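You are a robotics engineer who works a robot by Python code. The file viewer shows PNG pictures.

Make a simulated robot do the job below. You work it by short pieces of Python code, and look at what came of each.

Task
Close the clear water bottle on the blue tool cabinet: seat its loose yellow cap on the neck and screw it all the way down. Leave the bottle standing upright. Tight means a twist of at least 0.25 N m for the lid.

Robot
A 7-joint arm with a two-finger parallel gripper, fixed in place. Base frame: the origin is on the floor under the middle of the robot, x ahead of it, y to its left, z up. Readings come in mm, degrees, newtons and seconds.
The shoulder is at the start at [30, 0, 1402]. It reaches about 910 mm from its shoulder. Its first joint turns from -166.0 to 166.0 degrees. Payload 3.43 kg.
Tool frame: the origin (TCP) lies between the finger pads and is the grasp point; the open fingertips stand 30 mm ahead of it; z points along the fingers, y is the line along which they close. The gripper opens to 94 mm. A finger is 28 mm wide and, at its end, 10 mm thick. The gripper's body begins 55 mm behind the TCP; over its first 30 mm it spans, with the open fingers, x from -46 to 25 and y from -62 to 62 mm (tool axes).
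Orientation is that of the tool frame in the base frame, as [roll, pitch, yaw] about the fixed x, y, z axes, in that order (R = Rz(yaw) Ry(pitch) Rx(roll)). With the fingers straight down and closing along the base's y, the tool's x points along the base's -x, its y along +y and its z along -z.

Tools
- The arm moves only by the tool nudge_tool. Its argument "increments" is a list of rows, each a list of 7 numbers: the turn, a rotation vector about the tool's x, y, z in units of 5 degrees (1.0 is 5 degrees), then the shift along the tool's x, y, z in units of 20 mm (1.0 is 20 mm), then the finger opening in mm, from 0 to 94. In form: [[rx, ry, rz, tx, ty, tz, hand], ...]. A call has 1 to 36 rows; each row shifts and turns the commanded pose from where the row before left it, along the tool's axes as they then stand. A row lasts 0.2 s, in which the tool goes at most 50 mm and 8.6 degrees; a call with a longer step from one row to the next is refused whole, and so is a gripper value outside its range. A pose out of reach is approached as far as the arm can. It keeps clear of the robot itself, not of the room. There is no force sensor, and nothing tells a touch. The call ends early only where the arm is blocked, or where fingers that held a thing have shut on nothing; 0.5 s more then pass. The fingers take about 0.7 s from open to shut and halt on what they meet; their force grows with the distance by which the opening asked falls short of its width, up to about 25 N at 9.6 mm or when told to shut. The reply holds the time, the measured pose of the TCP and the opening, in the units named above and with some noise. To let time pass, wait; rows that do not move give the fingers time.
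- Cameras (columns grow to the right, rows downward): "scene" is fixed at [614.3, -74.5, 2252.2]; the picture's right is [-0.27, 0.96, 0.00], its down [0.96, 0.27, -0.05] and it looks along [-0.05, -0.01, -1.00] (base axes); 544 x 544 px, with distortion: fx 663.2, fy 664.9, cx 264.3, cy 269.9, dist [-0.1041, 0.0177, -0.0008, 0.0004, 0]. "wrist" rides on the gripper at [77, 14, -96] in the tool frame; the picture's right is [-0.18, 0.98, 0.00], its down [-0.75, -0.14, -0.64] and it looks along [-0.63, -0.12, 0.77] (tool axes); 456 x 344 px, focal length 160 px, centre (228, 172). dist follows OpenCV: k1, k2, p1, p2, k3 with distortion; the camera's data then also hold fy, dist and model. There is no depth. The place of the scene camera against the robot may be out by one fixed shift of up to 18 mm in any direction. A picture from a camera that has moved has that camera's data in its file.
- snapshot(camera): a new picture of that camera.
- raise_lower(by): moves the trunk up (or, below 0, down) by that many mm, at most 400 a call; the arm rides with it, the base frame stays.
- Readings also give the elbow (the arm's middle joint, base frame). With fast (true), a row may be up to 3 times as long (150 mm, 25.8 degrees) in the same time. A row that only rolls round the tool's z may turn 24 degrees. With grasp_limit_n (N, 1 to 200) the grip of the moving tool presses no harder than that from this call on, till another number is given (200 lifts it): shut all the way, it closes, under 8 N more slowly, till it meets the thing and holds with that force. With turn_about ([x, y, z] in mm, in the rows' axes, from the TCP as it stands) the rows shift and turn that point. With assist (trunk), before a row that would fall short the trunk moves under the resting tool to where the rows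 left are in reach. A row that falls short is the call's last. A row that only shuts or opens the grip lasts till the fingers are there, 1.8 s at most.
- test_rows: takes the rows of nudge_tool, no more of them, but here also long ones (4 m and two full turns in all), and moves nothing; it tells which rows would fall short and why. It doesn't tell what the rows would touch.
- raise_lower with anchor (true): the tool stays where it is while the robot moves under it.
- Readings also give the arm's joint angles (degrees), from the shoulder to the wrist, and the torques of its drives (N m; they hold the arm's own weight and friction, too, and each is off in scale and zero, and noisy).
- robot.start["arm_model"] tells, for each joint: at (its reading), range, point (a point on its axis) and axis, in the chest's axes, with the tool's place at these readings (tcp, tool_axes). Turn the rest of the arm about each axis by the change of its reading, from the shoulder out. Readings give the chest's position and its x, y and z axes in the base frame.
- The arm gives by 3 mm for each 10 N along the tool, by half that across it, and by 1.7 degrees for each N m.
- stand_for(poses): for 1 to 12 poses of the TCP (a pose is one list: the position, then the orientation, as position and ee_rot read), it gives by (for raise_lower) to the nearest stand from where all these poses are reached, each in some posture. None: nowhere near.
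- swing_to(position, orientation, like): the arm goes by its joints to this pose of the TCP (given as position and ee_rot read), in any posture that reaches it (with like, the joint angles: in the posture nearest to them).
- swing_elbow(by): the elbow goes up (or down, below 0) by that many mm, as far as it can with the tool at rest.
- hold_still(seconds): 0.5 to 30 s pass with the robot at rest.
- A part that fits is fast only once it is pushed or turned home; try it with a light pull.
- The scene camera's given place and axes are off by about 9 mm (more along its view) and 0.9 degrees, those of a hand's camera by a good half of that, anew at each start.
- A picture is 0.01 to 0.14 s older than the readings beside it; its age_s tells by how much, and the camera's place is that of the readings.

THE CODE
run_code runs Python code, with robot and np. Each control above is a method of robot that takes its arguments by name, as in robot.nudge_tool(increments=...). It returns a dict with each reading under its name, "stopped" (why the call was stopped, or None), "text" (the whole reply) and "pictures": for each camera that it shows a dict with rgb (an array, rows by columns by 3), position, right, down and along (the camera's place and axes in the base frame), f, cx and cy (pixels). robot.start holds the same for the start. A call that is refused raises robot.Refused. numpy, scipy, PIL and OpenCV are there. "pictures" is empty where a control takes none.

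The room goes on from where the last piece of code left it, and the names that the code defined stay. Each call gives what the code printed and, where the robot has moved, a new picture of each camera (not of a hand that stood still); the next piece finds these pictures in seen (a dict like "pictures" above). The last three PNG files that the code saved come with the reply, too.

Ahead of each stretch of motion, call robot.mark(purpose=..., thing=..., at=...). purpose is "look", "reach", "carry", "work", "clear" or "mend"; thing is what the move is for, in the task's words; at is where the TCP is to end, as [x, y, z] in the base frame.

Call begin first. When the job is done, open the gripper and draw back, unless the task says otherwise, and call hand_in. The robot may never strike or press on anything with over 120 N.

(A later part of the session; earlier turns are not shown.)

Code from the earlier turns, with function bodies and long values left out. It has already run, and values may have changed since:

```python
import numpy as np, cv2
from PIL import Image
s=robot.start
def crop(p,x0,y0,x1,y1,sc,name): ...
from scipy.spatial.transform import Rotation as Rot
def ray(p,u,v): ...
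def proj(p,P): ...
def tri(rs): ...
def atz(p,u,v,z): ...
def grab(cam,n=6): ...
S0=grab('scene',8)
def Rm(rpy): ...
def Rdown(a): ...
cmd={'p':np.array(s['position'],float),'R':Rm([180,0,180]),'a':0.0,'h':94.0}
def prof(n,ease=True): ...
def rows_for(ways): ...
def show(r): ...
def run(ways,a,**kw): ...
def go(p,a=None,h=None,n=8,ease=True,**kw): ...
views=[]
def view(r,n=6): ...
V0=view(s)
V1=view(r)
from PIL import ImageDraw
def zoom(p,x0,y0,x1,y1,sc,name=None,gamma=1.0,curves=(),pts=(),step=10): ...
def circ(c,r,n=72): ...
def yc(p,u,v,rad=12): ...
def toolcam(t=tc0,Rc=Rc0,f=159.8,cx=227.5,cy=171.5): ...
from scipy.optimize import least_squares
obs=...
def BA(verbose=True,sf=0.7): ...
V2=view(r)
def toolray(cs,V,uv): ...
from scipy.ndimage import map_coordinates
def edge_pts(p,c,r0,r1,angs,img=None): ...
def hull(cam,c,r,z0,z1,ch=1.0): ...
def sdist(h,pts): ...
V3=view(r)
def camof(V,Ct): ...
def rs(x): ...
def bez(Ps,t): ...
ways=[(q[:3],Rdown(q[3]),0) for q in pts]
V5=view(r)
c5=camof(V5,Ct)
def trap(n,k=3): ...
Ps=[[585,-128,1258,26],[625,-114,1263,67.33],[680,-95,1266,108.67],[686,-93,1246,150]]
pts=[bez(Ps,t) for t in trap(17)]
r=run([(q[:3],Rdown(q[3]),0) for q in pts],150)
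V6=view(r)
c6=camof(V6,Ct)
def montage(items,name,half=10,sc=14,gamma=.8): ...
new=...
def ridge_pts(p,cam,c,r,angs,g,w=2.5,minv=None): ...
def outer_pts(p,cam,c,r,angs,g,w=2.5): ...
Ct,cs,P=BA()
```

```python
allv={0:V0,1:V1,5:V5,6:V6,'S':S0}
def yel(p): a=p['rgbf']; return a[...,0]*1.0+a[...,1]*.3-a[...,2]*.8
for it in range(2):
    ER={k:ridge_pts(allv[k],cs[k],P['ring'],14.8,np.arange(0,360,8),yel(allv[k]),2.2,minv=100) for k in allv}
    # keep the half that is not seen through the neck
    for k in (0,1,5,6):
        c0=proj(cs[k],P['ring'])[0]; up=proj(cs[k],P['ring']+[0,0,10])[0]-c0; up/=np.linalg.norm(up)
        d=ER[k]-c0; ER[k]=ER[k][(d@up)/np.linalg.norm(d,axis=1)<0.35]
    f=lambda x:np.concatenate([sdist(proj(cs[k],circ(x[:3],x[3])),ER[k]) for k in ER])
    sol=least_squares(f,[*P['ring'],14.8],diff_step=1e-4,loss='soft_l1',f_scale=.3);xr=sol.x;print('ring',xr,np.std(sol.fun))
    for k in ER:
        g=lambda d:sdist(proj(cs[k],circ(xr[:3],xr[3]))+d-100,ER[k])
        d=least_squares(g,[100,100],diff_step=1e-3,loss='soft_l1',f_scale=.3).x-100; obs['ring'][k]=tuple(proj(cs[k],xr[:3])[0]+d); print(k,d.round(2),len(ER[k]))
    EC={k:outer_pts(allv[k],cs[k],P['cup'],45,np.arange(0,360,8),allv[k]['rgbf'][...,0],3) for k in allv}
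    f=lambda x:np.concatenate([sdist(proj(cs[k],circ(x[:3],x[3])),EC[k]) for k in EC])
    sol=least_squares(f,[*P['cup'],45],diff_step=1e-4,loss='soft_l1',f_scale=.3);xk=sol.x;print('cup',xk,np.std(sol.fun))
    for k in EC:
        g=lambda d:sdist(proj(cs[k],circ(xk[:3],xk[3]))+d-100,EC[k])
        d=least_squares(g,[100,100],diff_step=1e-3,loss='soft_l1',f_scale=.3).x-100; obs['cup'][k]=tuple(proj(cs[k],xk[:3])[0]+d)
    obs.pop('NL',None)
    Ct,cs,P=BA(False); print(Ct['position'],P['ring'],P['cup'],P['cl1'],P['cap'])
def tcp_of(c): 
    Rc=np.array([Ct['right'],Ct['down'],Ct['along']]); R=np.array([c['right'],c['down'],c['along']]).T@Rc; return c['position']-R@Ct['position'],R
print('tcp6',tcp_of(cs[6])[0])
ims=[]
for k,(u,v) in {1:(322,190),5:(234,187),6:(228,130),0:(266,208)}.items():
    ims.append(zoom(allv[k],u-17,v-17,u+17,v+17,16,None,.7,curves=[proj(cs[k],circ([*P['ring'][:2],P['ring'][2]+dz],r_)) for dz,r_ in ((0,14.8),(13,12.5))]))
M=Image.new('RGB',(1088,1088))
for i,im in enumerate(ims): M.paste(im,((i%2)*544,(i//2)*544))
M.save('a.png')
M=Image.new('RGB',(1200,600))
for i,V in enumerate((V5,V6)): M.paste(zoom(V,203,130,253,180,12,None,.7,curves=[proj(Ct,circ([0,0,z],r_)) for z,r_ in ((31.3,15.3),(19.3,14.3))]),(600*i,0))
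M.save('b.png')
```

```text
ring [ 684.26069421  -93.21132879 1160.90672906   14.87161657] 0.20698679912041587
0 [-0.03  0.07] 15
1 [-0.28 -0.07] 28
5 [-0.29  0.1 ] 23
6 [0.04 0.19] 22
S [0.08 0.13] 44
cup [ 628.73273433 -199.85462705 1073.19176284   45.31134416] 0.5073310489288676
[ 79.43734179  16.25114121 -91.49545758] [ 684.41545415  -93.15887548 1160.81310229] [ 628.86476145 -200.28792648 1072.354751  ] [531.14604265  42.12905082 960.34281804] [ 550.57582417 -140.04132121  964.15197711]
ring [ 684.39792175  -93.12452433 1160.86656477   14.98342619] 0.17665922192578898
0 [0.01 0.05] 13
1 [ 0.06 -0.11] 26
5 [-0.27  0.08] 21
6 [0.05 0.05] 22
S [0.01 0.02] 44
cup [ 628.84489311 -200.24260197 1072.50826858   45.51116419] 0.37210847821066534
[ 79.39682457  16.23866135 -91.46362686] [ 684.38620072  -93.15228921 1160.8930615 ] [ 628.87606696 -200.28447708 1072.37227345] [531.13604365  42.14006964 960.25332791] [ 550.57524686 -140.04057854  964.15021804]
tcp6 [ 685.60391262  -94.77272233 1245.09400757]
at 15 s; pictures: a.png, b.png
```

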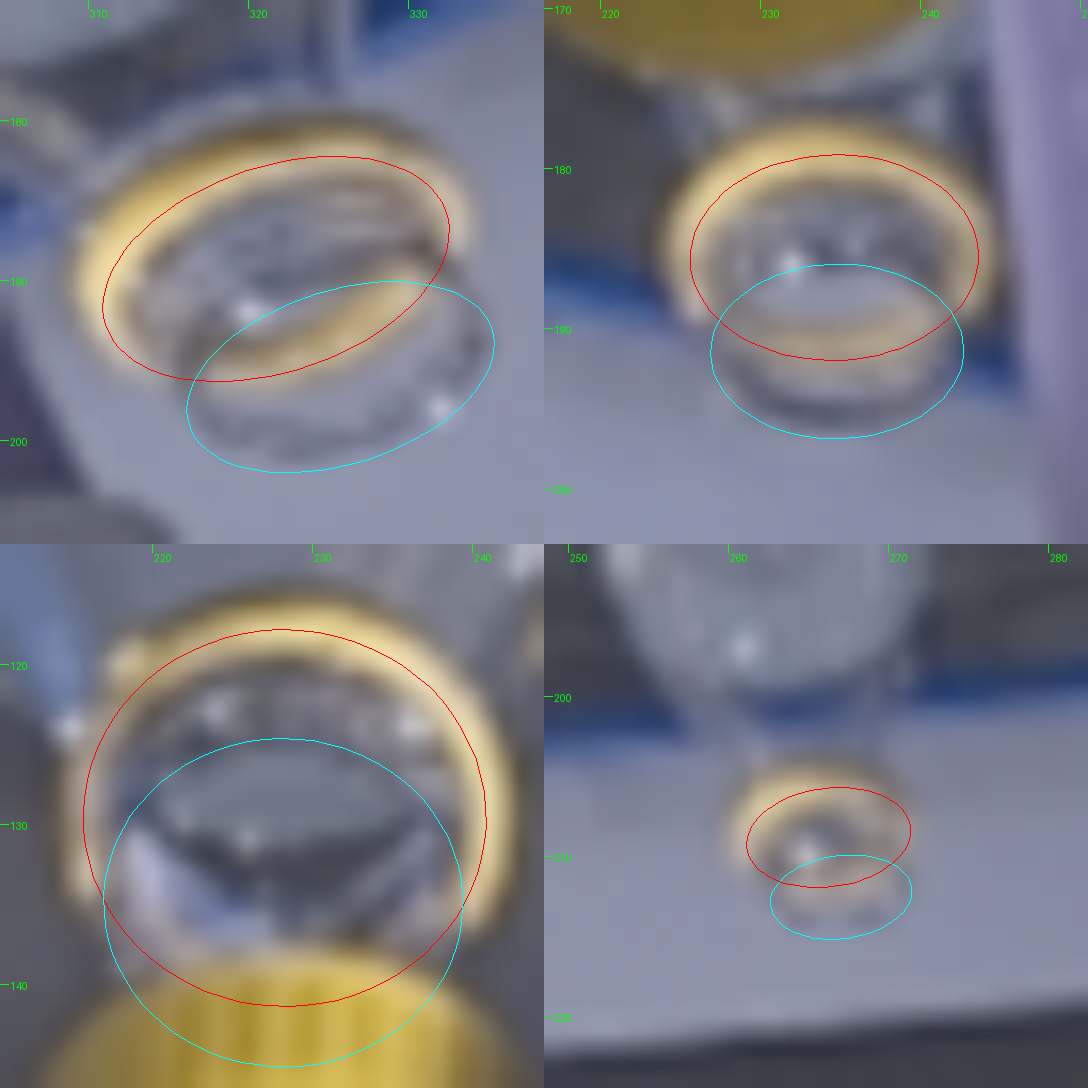

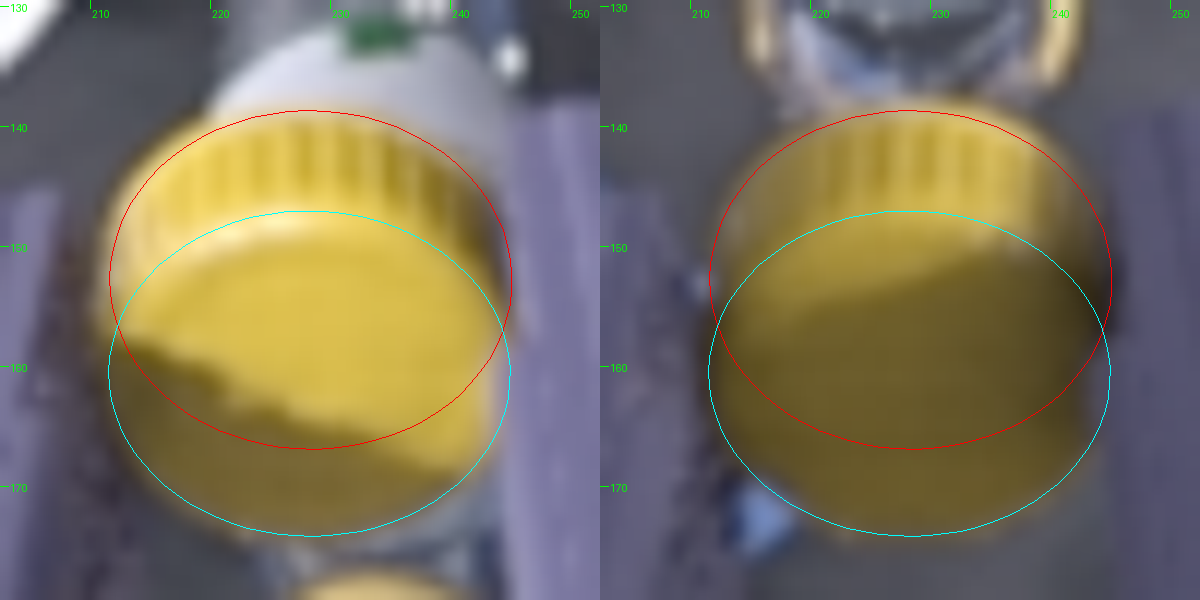

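```python
r=go([684.8,-91.8,1208.5],a=165,n=6)
V7=view(r)
c7=camof(V7,Ct); N=np.array([684.4,-93.15])
zoom(V7,0,0,456,344,2.5,'b.png',.8,step=20,curves=[proj(c7,circ(P['cup'],45.5))],pts=[proj(c7,P[k])[0] for k in('cl2','cl4','bolt')])
zoom(V7,195,115,265,185,15,'a.png',.7,curves=[proj(Ct,circ([0,0,31.3],15.3)),proj(c7,circ(P['ring'],15))])
```

```text
cmd [ 684.8  -91.8 1208.5] 165
{'t': 17.1, 'position': [685.0, -92.3, 1208.2], 'ee_rot': [180.0, -0.1, -14.9], 'opening': 30.4, 'joint angles': [21.8, 67.6, 34.0, 52.6, -34.0, 67.8, -158.3], 'joint torques': [0.0, -26.83, 4.39, -7.13, 0.09, -0.06, 0.1], 'chest position': [0.5, -0.2, 1401.0], 'stopped': None}
at 17 s; pictures: scene, wrist, b.png, a.png
```

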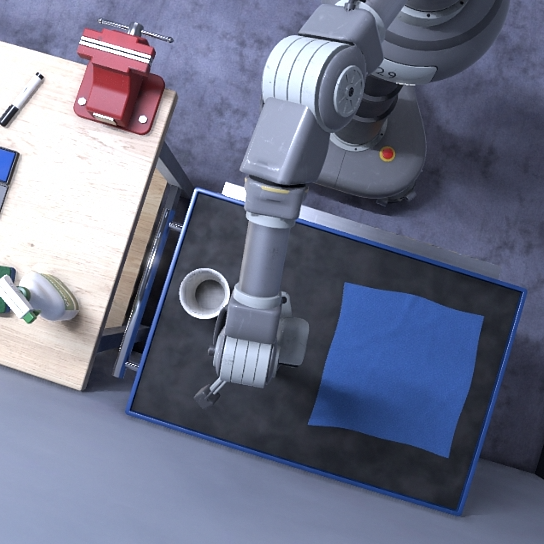

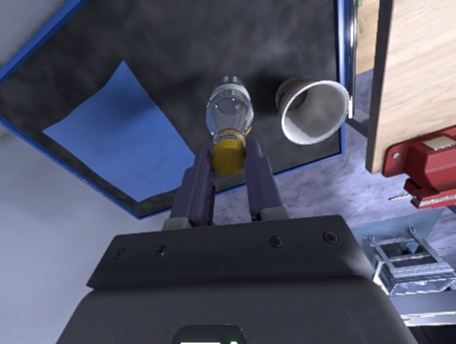

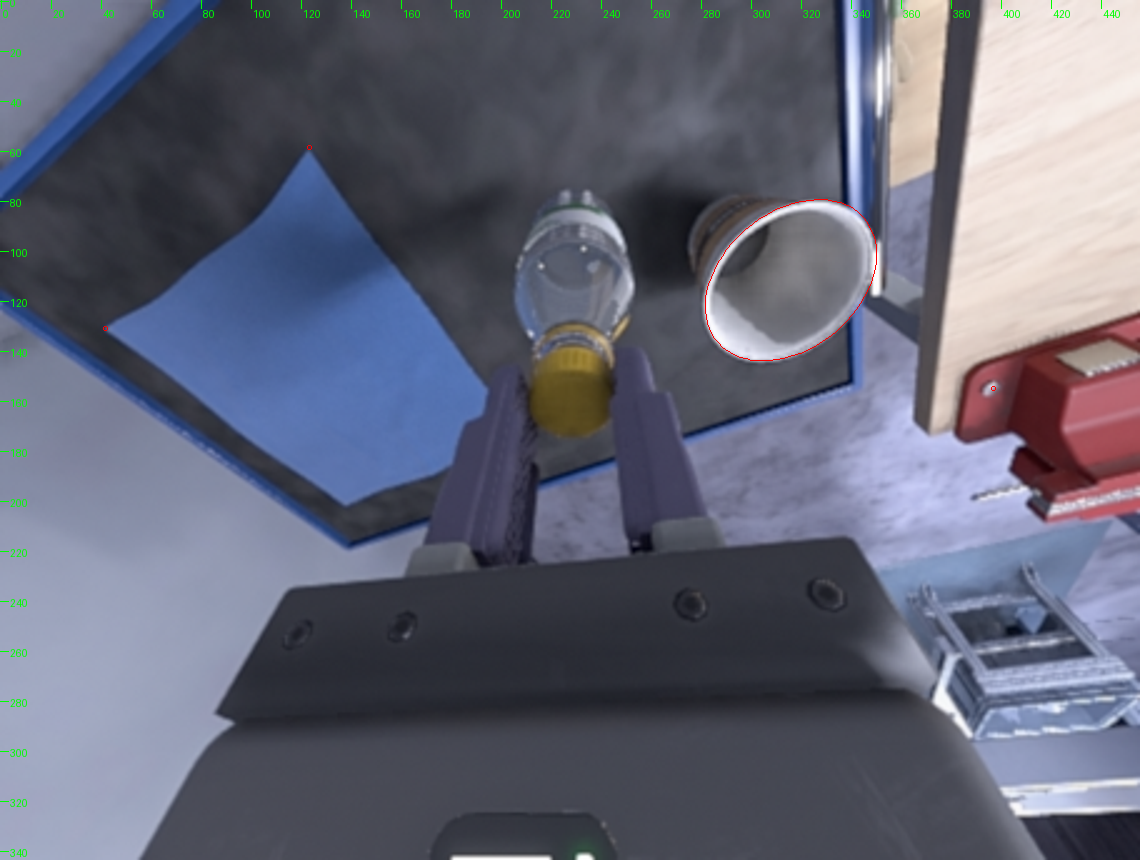

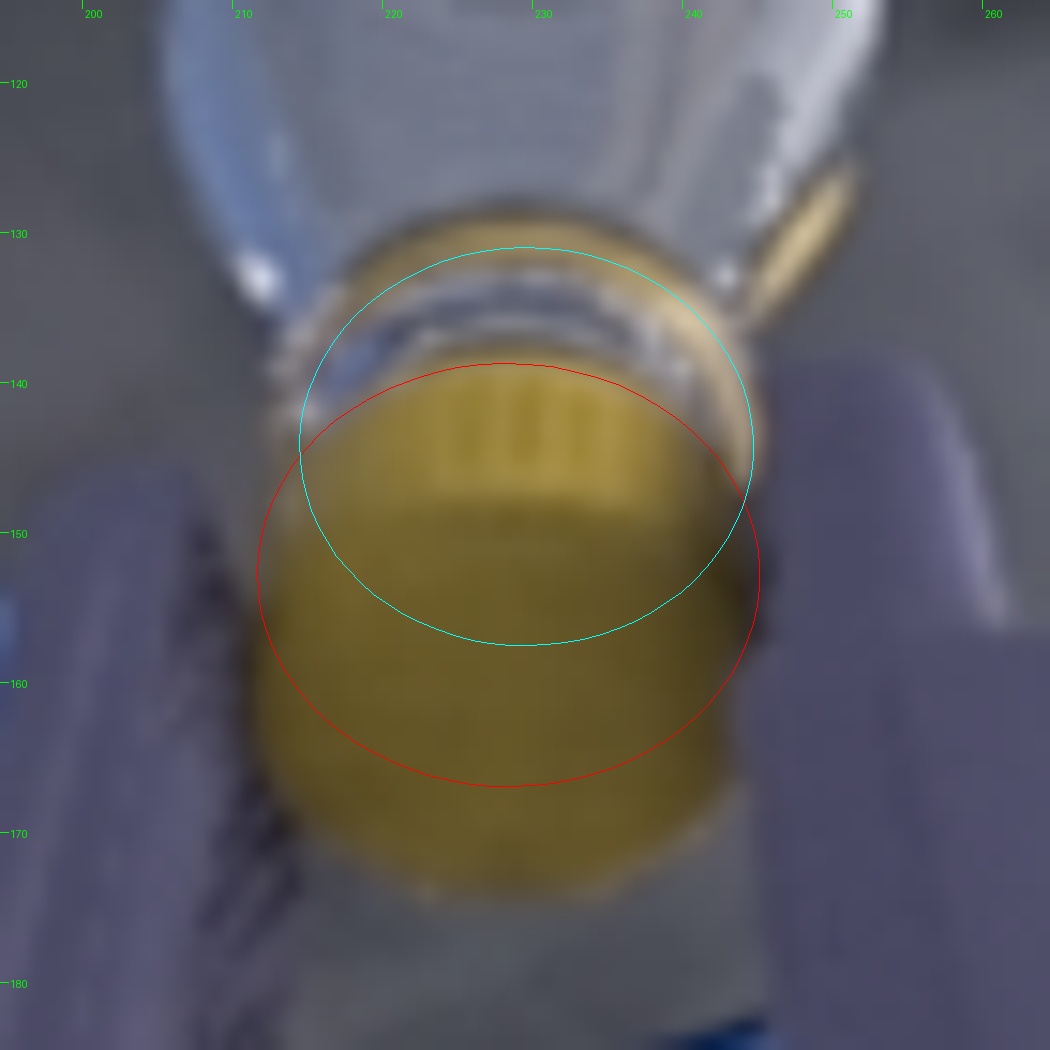

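```python
R=Rdown(165)
robot.mark(purpose='carry',thing='yellow cap',at=[684.4,-93.2,1195])
r=run([([684.5,-92.2,1207],R,0),([684.4,-92.4,1204],R,0),([684.4,-92.4,1201],R,0),([684.4,-92.4,1198],R,0),([684.4,-92.4,1196],R,0),([684.4,-92.4,1195],R,0)],165)
def look(r,tag=''):
    V=view(r);c=camof(V,Ct)
    zoom(V,0,0,456,344,2.5,'b.png',.8,step=20,curves=[proj(c,circ(P['cup'],45.5))])
    zoom(V,185,65,275,185,10,'a.png',.7,curves=[proj(Ct,circ([0,0,31.3],15.3))[:20],proj(c,circ([*N,967],31))])
    return V
V8=look(r)
```

```text
cmd [ 684.4  -92.4 1195. ] 165
{'t': 18.3, 'position': [684.6, -94.2, 1202.9], 'ee_rot': [-179.7, -0.2, -15.0], 'opening': 30.4, 'joint angles': [21.9, 68.3, 34.0, 52.2, -33.9, 67.3, -158.5], 'joint torques': [-0.88, -14.96, 2.25, -2.66, 0.05, 0.06, 0.02], 'chest position': [-1.9, -0.1, 1401.6], 'stopped': None}
at 18 s; pictures: scene, wrist, b.png, a.png
```

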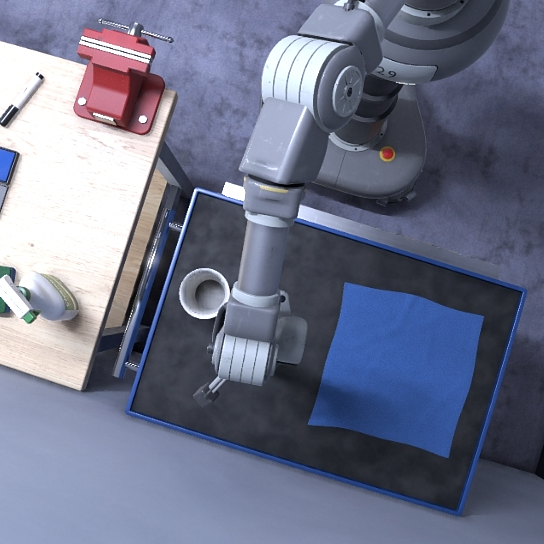

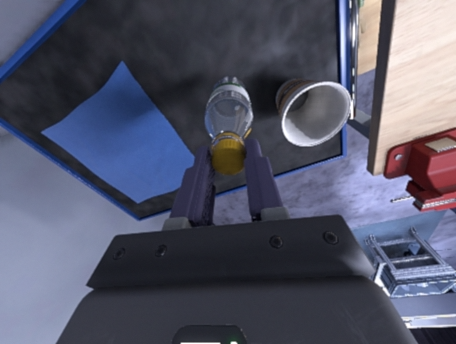

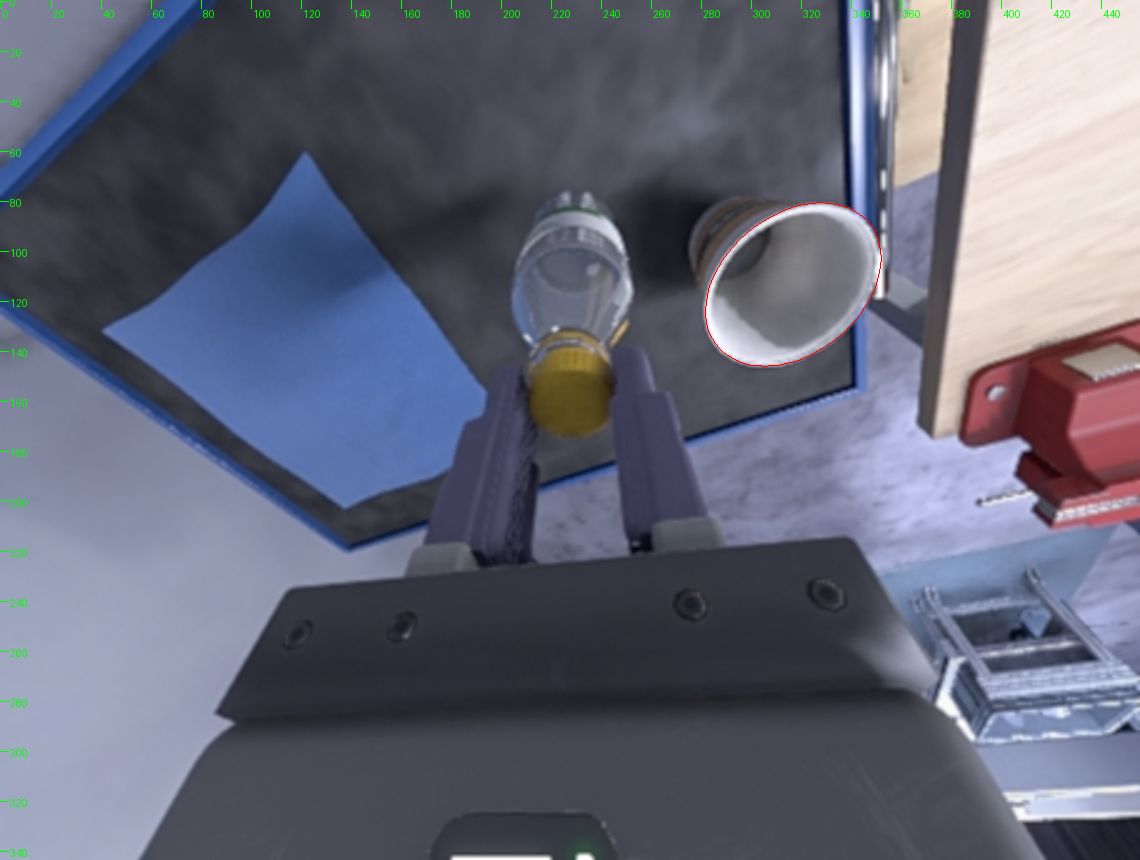

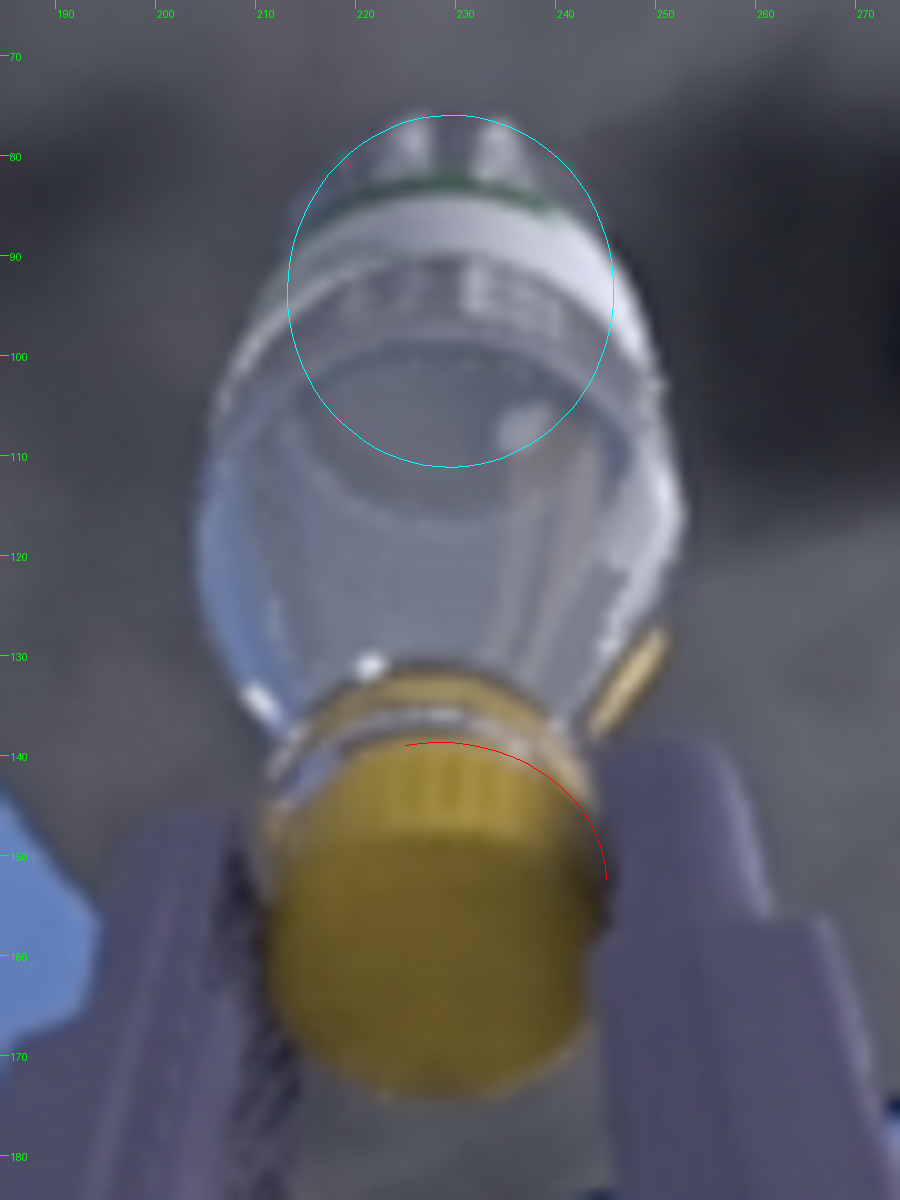

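```python
am=s['arm_model']
def fk(q):
    pts=[np.array(p,float) for p in am['point']];ax=[np.array(a,float) for a in am['axis']];t=np.array(am['tcp'],float)
    for i in range(7):
        Rr=Rot.from_rotvec(ax[i]/np.linalg.norm(ax[i])*np.radians(q[i]-am['at'][i])).as_matrix()
        for j in range(i+1,7): pts[j]=pts[i]+Rr@(pts[j]-pts[i]);ax[j]=Rr@ax[j]
        t=pts[i]+Rr@(t-pts[i])
    return t,pts,ax
def Jt(q):
    t,pts,ax=fk(q); t=t-[0,0,25]
    return np.array([[*np.cross(a,(t-p)/1000),*a] for p,a in zip(pts,ax)])
dt=np.array(V8['r']['joint torques'])-np.array(V7['r']['joint torques'])
J=Jt(V8['r']['joint angles']); print(np.linalg.lstsq(J[:,:3],-dt,rcond=None)[0], np.linalg.lstsq(J,-dt,rcond=None)[0])
def ringfit(V):
    c=camof(V,Ct); e=ridge_pts(V,c,P['ring'],15,np.arange(0,360,5),yel(V),2.0,minv=90)
    c0=proj(c,P['ring'])[0]; e=e[(e[:,1]<c0[1]-4)]
    sol=least_squares(lambda x:sdist(proj(c,circ([*x,P['ring'][2]],15)),e),N,diff_step=1e-4,loss='soft_l1',f_scale=.3)
    print('ring world',sol.x.round(2),'in tool',(V['R'].T@(np.array([*sol.x,P['ring'][2]])-V['tcp'])).round(2),len(e),np.std(sol.fun).round(2)); return e
M=Image.new('RGB',(1200,1200))
for i,V in enumerate((V7,V8)):
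    e=ringfit(V); c=camof(V,Ct)
    M.paste(zoom(V,203,120,253,170,12,None,.7,pts=e,curves=[proj(Ct,circ([0,0,31.3],15.3)),proj(c,circ([*N,1172.5],12.5))]),(600*i,0))
    M.paste(zoom(V,203,120,253,170,12,None,.7),(600*i,600))
M.save('a.png')
```

```text
[-1.27958953 -0.92089213 18.49433491] [-7.03464501 -0.19709387 18.14026973 -0.0913998  -1.71150365 -0.13242245]
ring world [685.33 -92.28] in tool [ 0.24 -0.1  47.31] 17 0.09
ring world [685.54 -92.46] in tool [ 0.31 -1.71 42.02] 16 0.12
at 18 s; pictures: a.png
```

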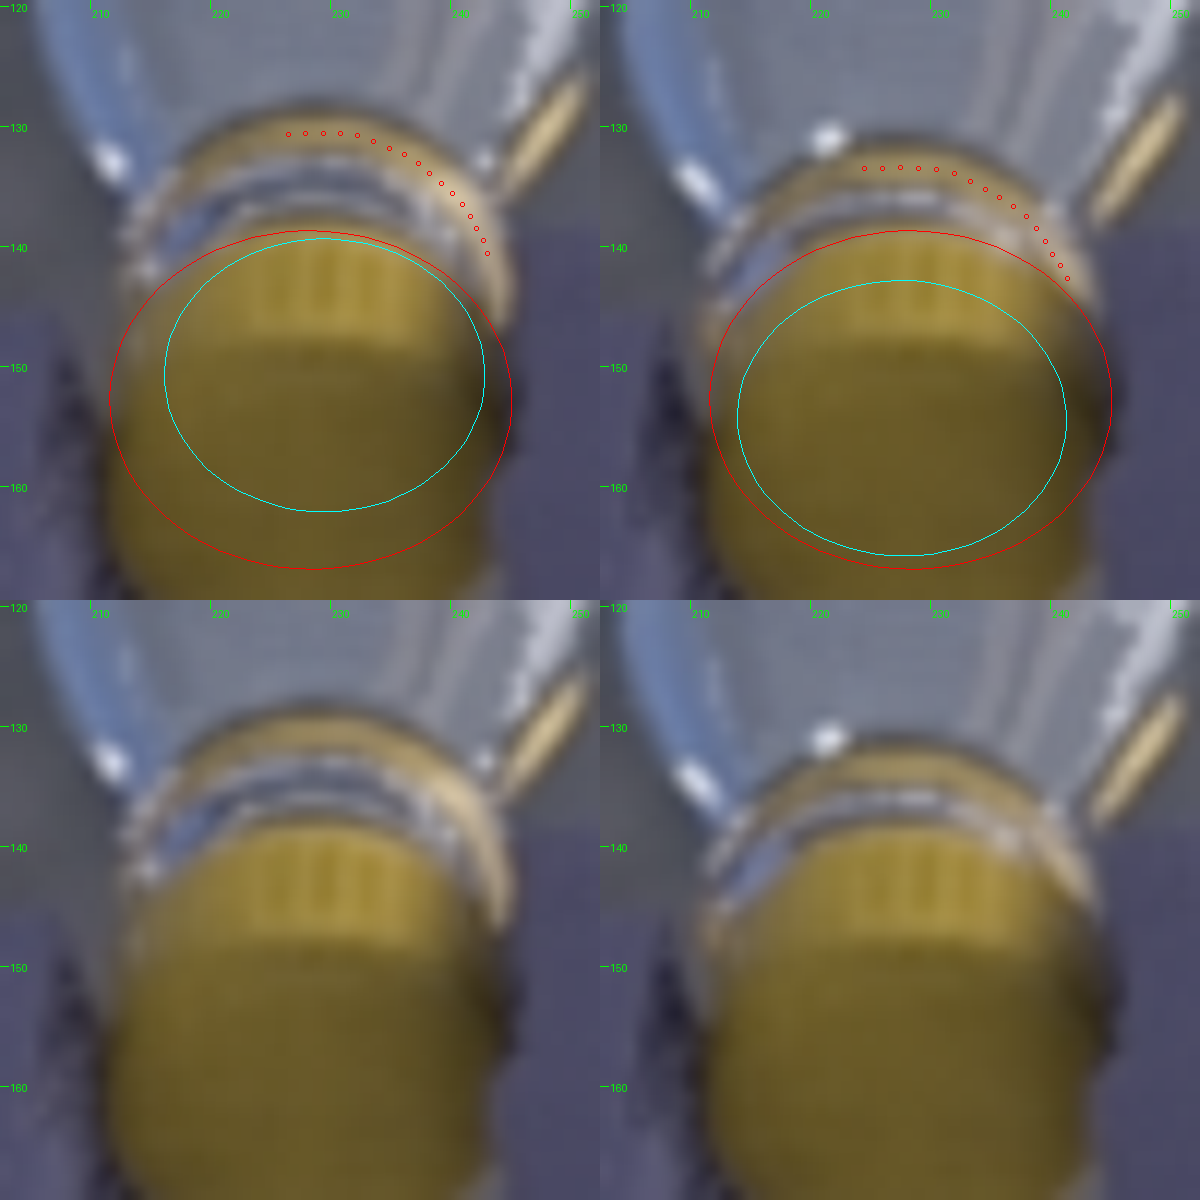

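```python
robot.mark(purpose='mend',thing='yellow cap',at=[684.7,-92.8,1199])
r=run([([684.4,-92.4,1200],R,0),([684.4,-92.3,1204],R,0),([684.6,-91.8,1204.6],R,0)],165)
V9=view(r)
def near(V,name='a.png'):
    e=ringfit(V); c=camof(V,Ct); M=Image.new('RGB',(1200,600))
    M.paste(zoom(V,203,120,253,170,12,None,.7,pts=e,curves=[proj(Ct,circ([0,0,31.3],15.3)),proj(Ct,circ([0,0,V['tcp'][2]-1159],16.2))]),(0,0))
    M.paste(zoom(V,203,120,253,170,12,None,.7),(600,0)); M.save(name)
near(V9)
```

```text
cmd [ 684.6  -91.8 1204.6] 165
{'t': 19.2, 'position': [684.6, -92.5, 1204.1], 'ee_rot': [-180.0, -0.1, -14.9], 'opening': 30.4, 'joint angles': [21.8, 67.9, 33.8, 52.7, -34.0, 67.3, -158.2], 'joint torques': [-0.75, -26.81, 4.47, -7.43, 0.14, 0.02, 0.05], 'chest position': [-0.2, 0.5, 1402.4], 'stopped': None}
ring world [684.98 -92.12] in tool [ 0.19 -0.46 43.21] 12 0.16
at 19 s; pictures: scene, wrist, a.png
```

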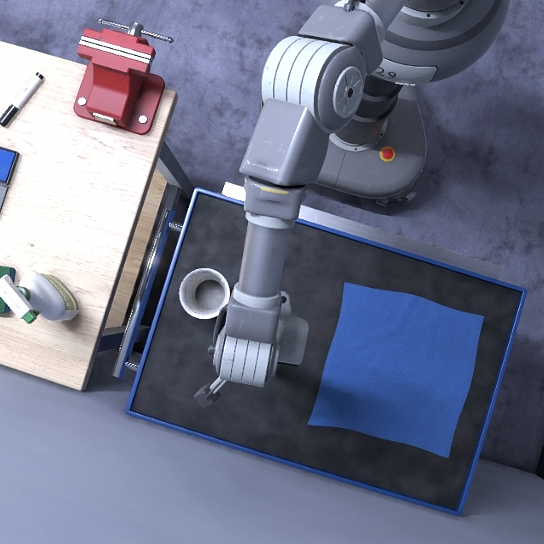

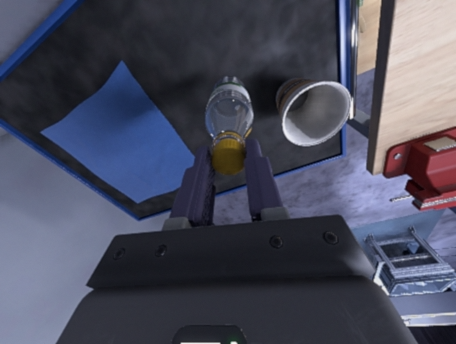

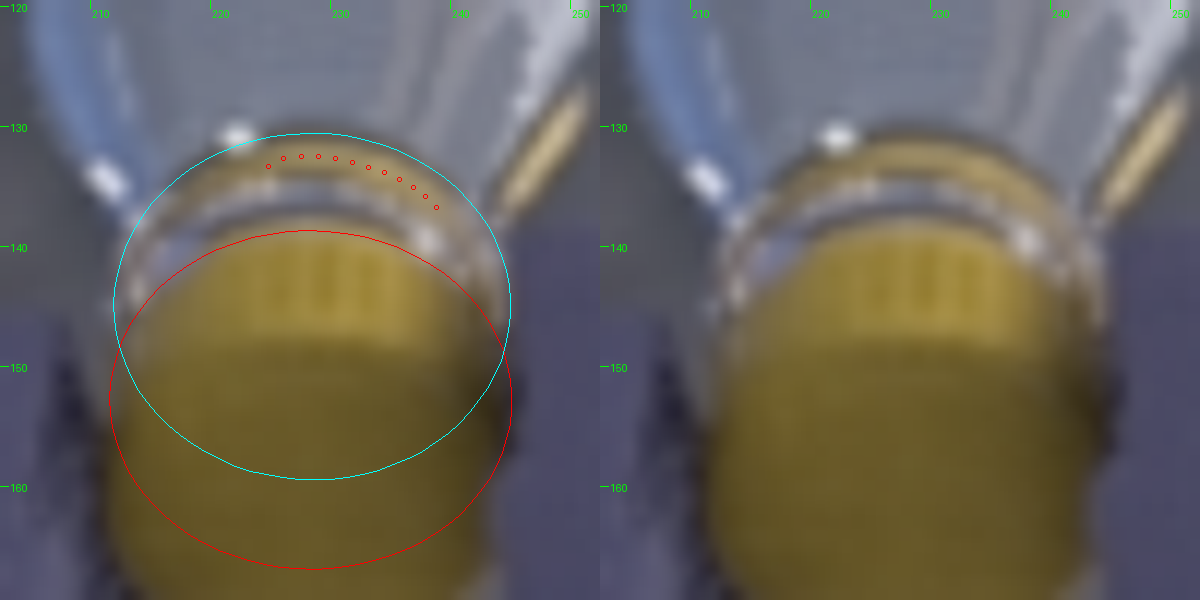

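```python
robot.mark(purpose='carry',thing='yellow cap',at=[684.7,-92.6,1199])
r=run([([684.65,-91.7,1203.2],R,0),([684.7,-91.6,1201.8],R,0),([684.7,-91.6,1200.5],R,0),([684.7,-91.6,1199.5],R,0)],165)
V10=view(r); near(V10)
```

```text
cmd [ 684.7  -91.6 1199.5] 165
{'t': 20.6, 'position': [684.6, -92.0, 1203.8], 'ee_rot': [-179.9, -0.1, -14.9], 'opening': 30.4, 'joint angles': [21.7, 68.1, 33.8, 52.4, -33.9, 67.3, -158.3], 'joint torques': [-1.21, -20.29, 3.11, -4.81, 0.1, 0.09, 0.01], 'chest position': [-1.3, 0.4, 1400.6], 'stopped': None}
ring world [685.09 -91.7 ] in tool [ 0.32 -0.35 42.91] 9 0.13
at 21 s; pictures: scene, wrist, a.png
```

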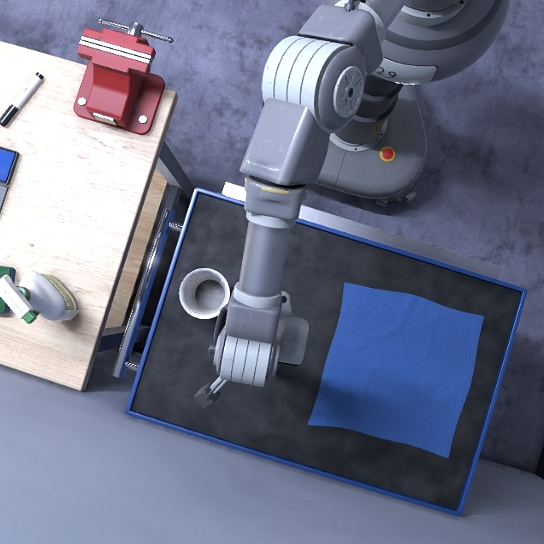

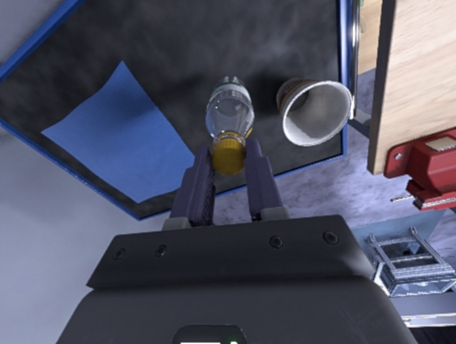

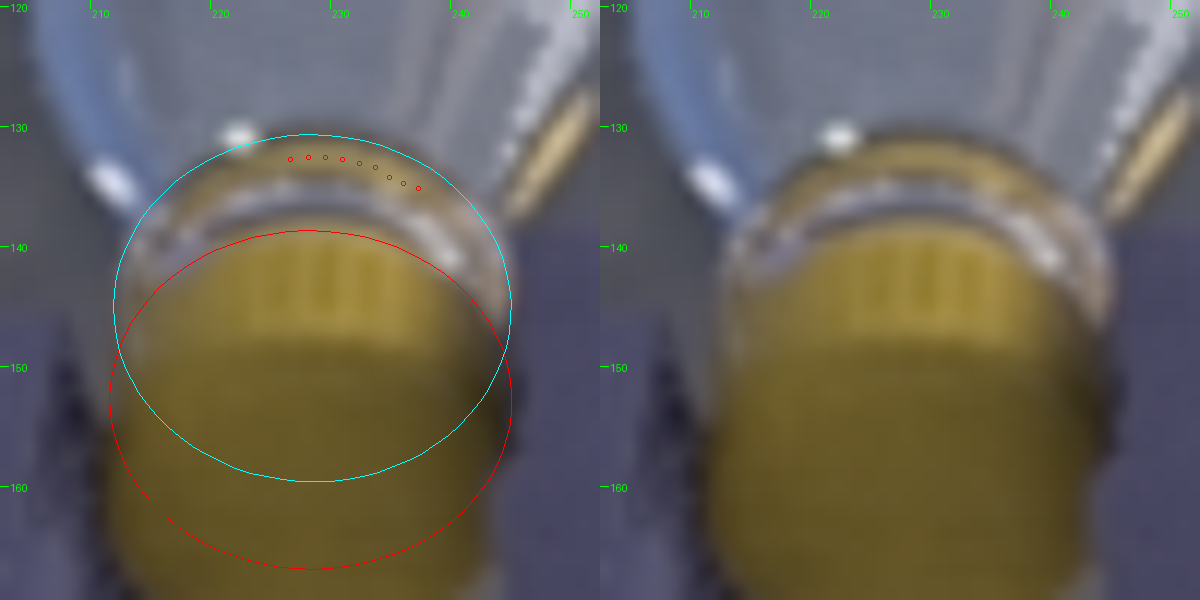

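```python
robot.mark(purpose='work',thing='yellow cap',at=[684.6,-92.6,1199])
def turn(da,to=None,n=None,h=0):
    p0=cmd['p'].copy(); to=p0 if to is None else np.array(to,float); a0=cmd['a']
    n=n or int(np.ceil(abs(da)/8.3))+1
    return run([(p0+(to-p0)*t,Rdown(a0+da*t),h) for t in trap(n,2)],a0+da)
r=turn(-90)
V11=view(r); near(V11); zoom(V11,0,0,456,344,2.5,'b.png',.8,step=20,curves=[proj(camof(V11,Ct),circ(P['cup'],45.5)),proj(camof(V11,Ct),circ([*N,967],31))])
```

```text
cmd [ 684.7  -91.6 1199.5] 75
{'t': 23.7, 'position': [685.4, -92.9, 1199.0], 'ee_rot': [-179.9, 0.0, -104.9], 'opening': 30.4, 'joint angles': [15.3, 65.5, 17.3, 52.7, -17.5, 63.8, -75.1], 'joint torques': [-0.92, -26.12, 2.8, -7.83, 0.04, -0.04, 0.04], 'chest position': [0.4, 0.3, 1401.5], 'stopped': None}
ring world [685.44 -93.71] in tool [ 0.77 -0.18 38.11] 22 0.25
at 24 s; pictures: scene, wrist, a.png, b.png
```

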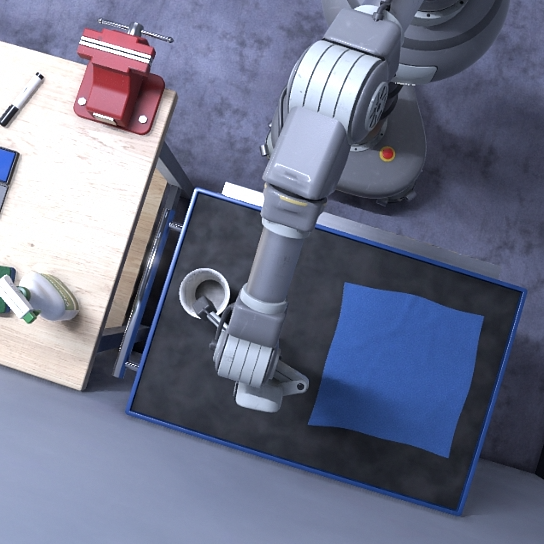

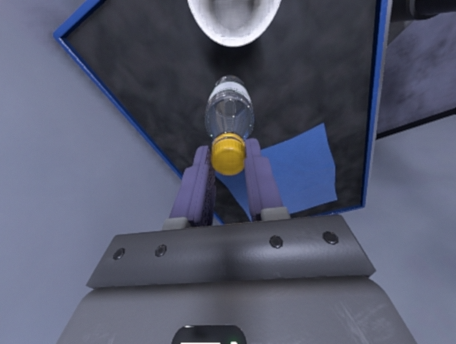

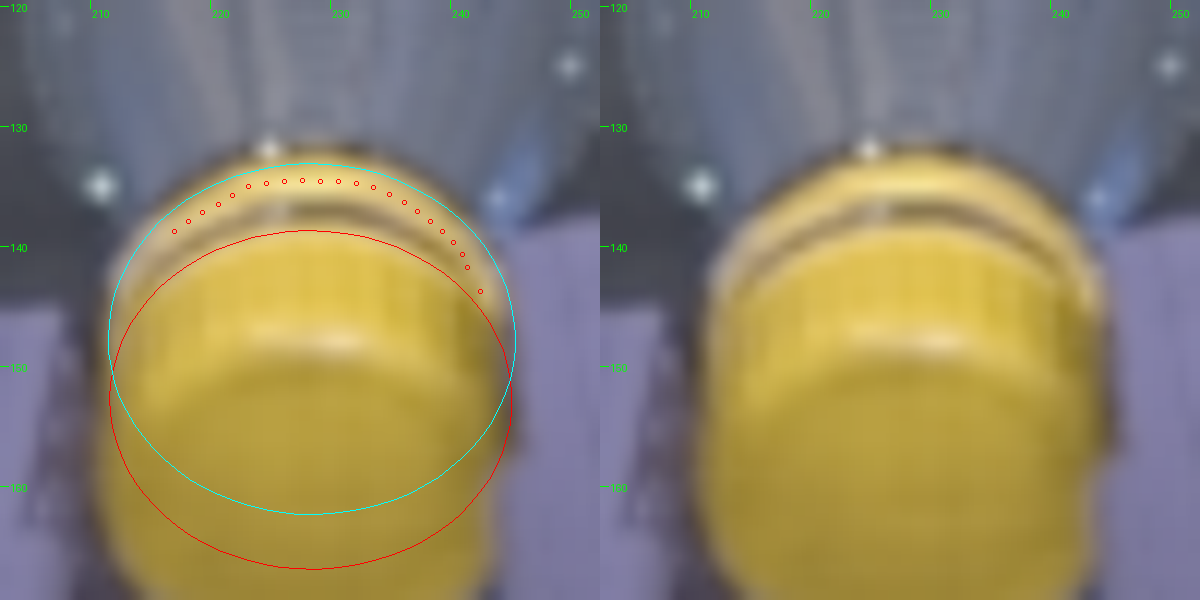

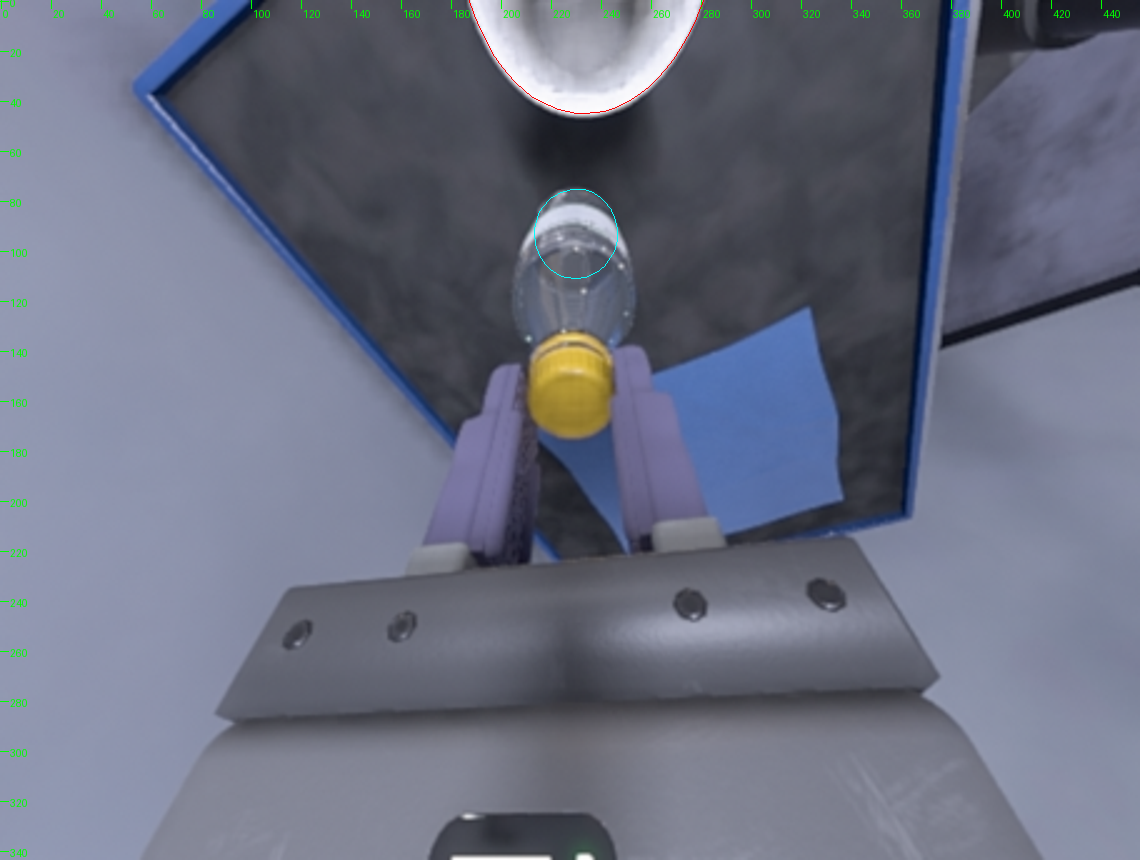

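```python
R=Rdown(75)
robot.mark(purpose='work',thing='yellow cap',at=[684.8,-92.8,1194])
r=run([([684.6,-91.6,1197.5],R,0),([684.5,-91.6,1195],R,0),([684.5,-91.6,1193],R,0)],75)
V12=view(r); near(V12)
def unwrap(V,c=None,r_=31.7,z0=990,z1=1100,ctr=None):
    c=camof(V,Ct) if c is None else c; ctr=N if ctr is None else ctr
    th=np.radians(np.arange(0,360,1/3)); zz=np.arange(z1,z0,-.8)
    T,Z=np.meshgrid(th,zz); Pw=np.stack([ctr[0]+r_*np.cos(T),ctr[1]+r_*np.sin(T),Z],-1)
    q=proj(c,Pw.reshape(-1,3)).reshape(*T.shape,2).astype(np.float32)
    im=cv2.remap(V['rgb'],q[...,0],q[...,1],cv2.INTER_CUBIC)
    vis=((c['position'][:2]-Pw[...,:2])*np.stack([np.cos(T),np.sin(T)],-1)).sum(-1)>0
    im[~vis]=0; return im
def strips(Vs,name='c.png'):
    im=Image.fromarray(np.vstack([unwrap(V) for V in Vs])); d=ImageDraw.Draw(im)
    for a in range(0,360,30):
        for j in range(len(Vs)): d.text((a*3,j*138),'|%d'%a,fill=(0,255,0))
    im.save(name)
strips([V1,V2,V3,V5,V6,V7,V10,V12])
```

```text
cmd [ 684.5  -91.6 1193. ] 75
{'t': 24.6, 'position': [684.6, -92.0, 1196.6], 'ee_rot': [-179.8, 0.1, -104.9], 'opening': 30.4, 'joint angles': [15.3, 65.7, 17.3, 52.7, -17.5, 63.5, -75.2], 'joint torques': [0.53, -21.11, 1.67, -4.91, 0.03, 0.08, 0.05], 'chest position': [-0.2, -0.4, 1402.0], 'stopped': None}
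ring world [684.2  -93.35] in tool [ 1.47  0.16 35.7 ] 20 0.31
at 25 s; pictures: scene, wrist, a.png, c.png
```

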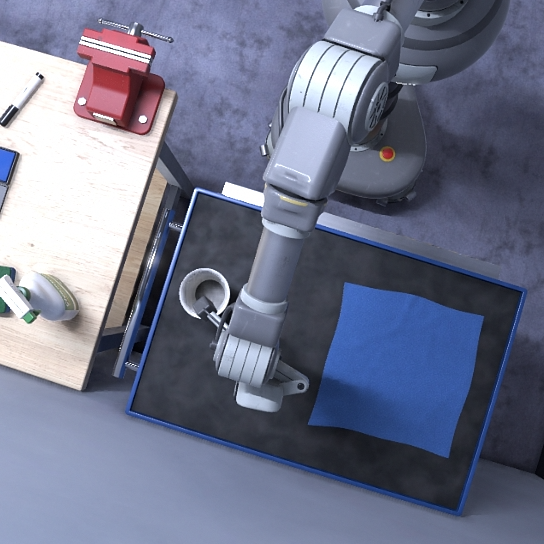

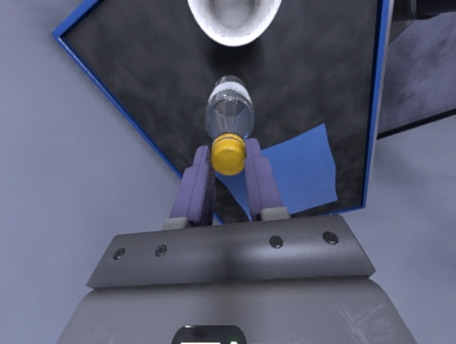

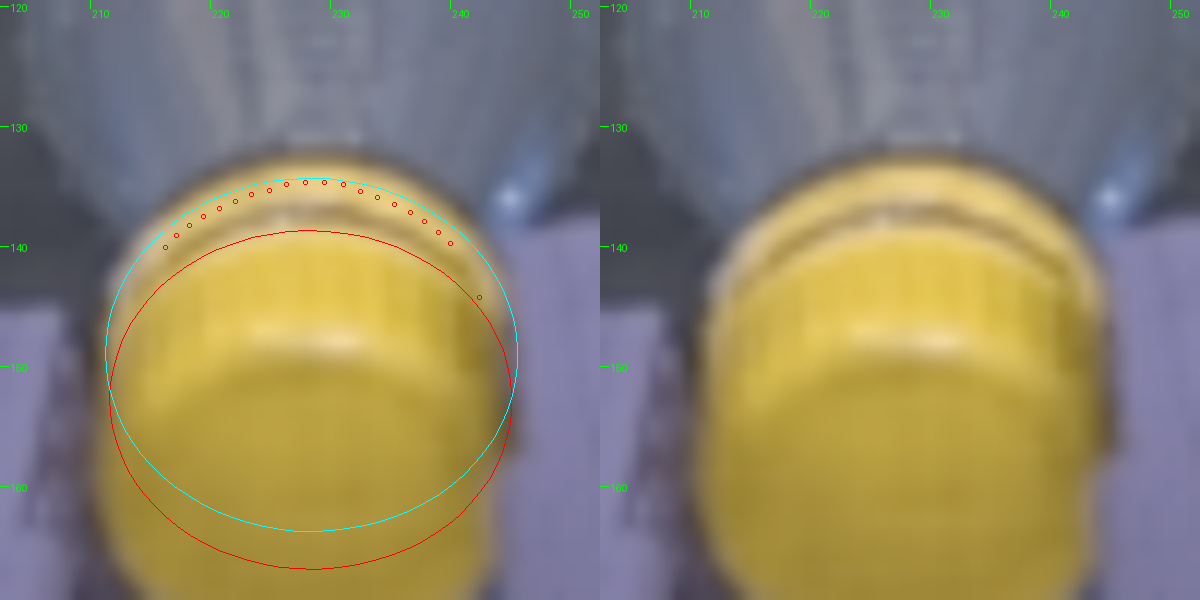

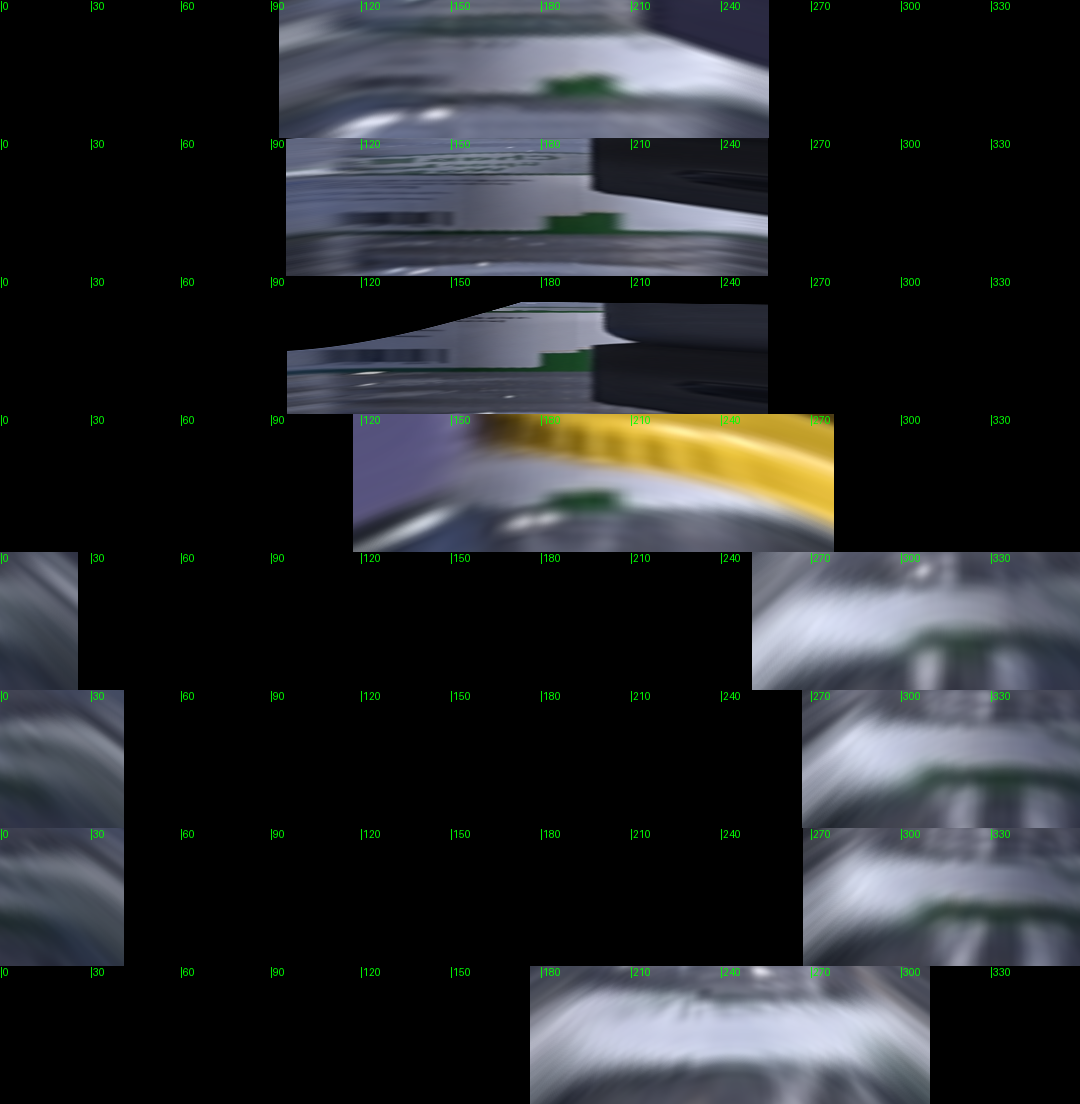

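```python
def screw(da,z1,z2,xy=None,h=0,step=8.3):
    p0=cmd['p'].copy(); a0=cmd['a']; xy=p0[:2] if xy is None else np.array(xy,float)
    n=int(np.ceil(abs(da)/step))+1; ways=[]
    if abs(z1-p0[2])>.3: ways.append(([*p0[:2],z1],Rdown(a0),h))
    for t in trap(n,2): ways.append(([*(p0[:2]+(xy-p0[:2])*t),z1+(z2-z1)*t],Rdown(a0+da*t),h))
    return run(ways,a0+da)
robot.mark(purpose='work',thing='yellow cap',at=[684.6,-92.6,1195])
r=screw(-80,1189.7,1189.0,xy=[684.4,-91.9])
V13=view(r); near(V13); strips([V1,V2,V5,V10,V11,V12,V13])
```

```text
cmd [ 684.4  -91.9 1189. ] -5
{'t': 27.4, 'position': [684.9, -93.7, 1195.4], 'ee_rot': [-179.7, 0.2, 175.4], 'opening': 30.4, 'joint angles': [9.6, 65.1, 3.9, 52.3, -4.2, 62.5, -1.4], 'joint torques': [-1.0, -16.07, 0.45, -3.65, 0.17, 0.29, 0.14], 'chest position': [-0.6, 0.4, 1402.2], 'stopped': None}
ring world [683.98 -91.78] in tool [ 1.19  2.02 34.49] 13 0.44
at 27 s; pictures: scene, wrist, a.png, c.png
```

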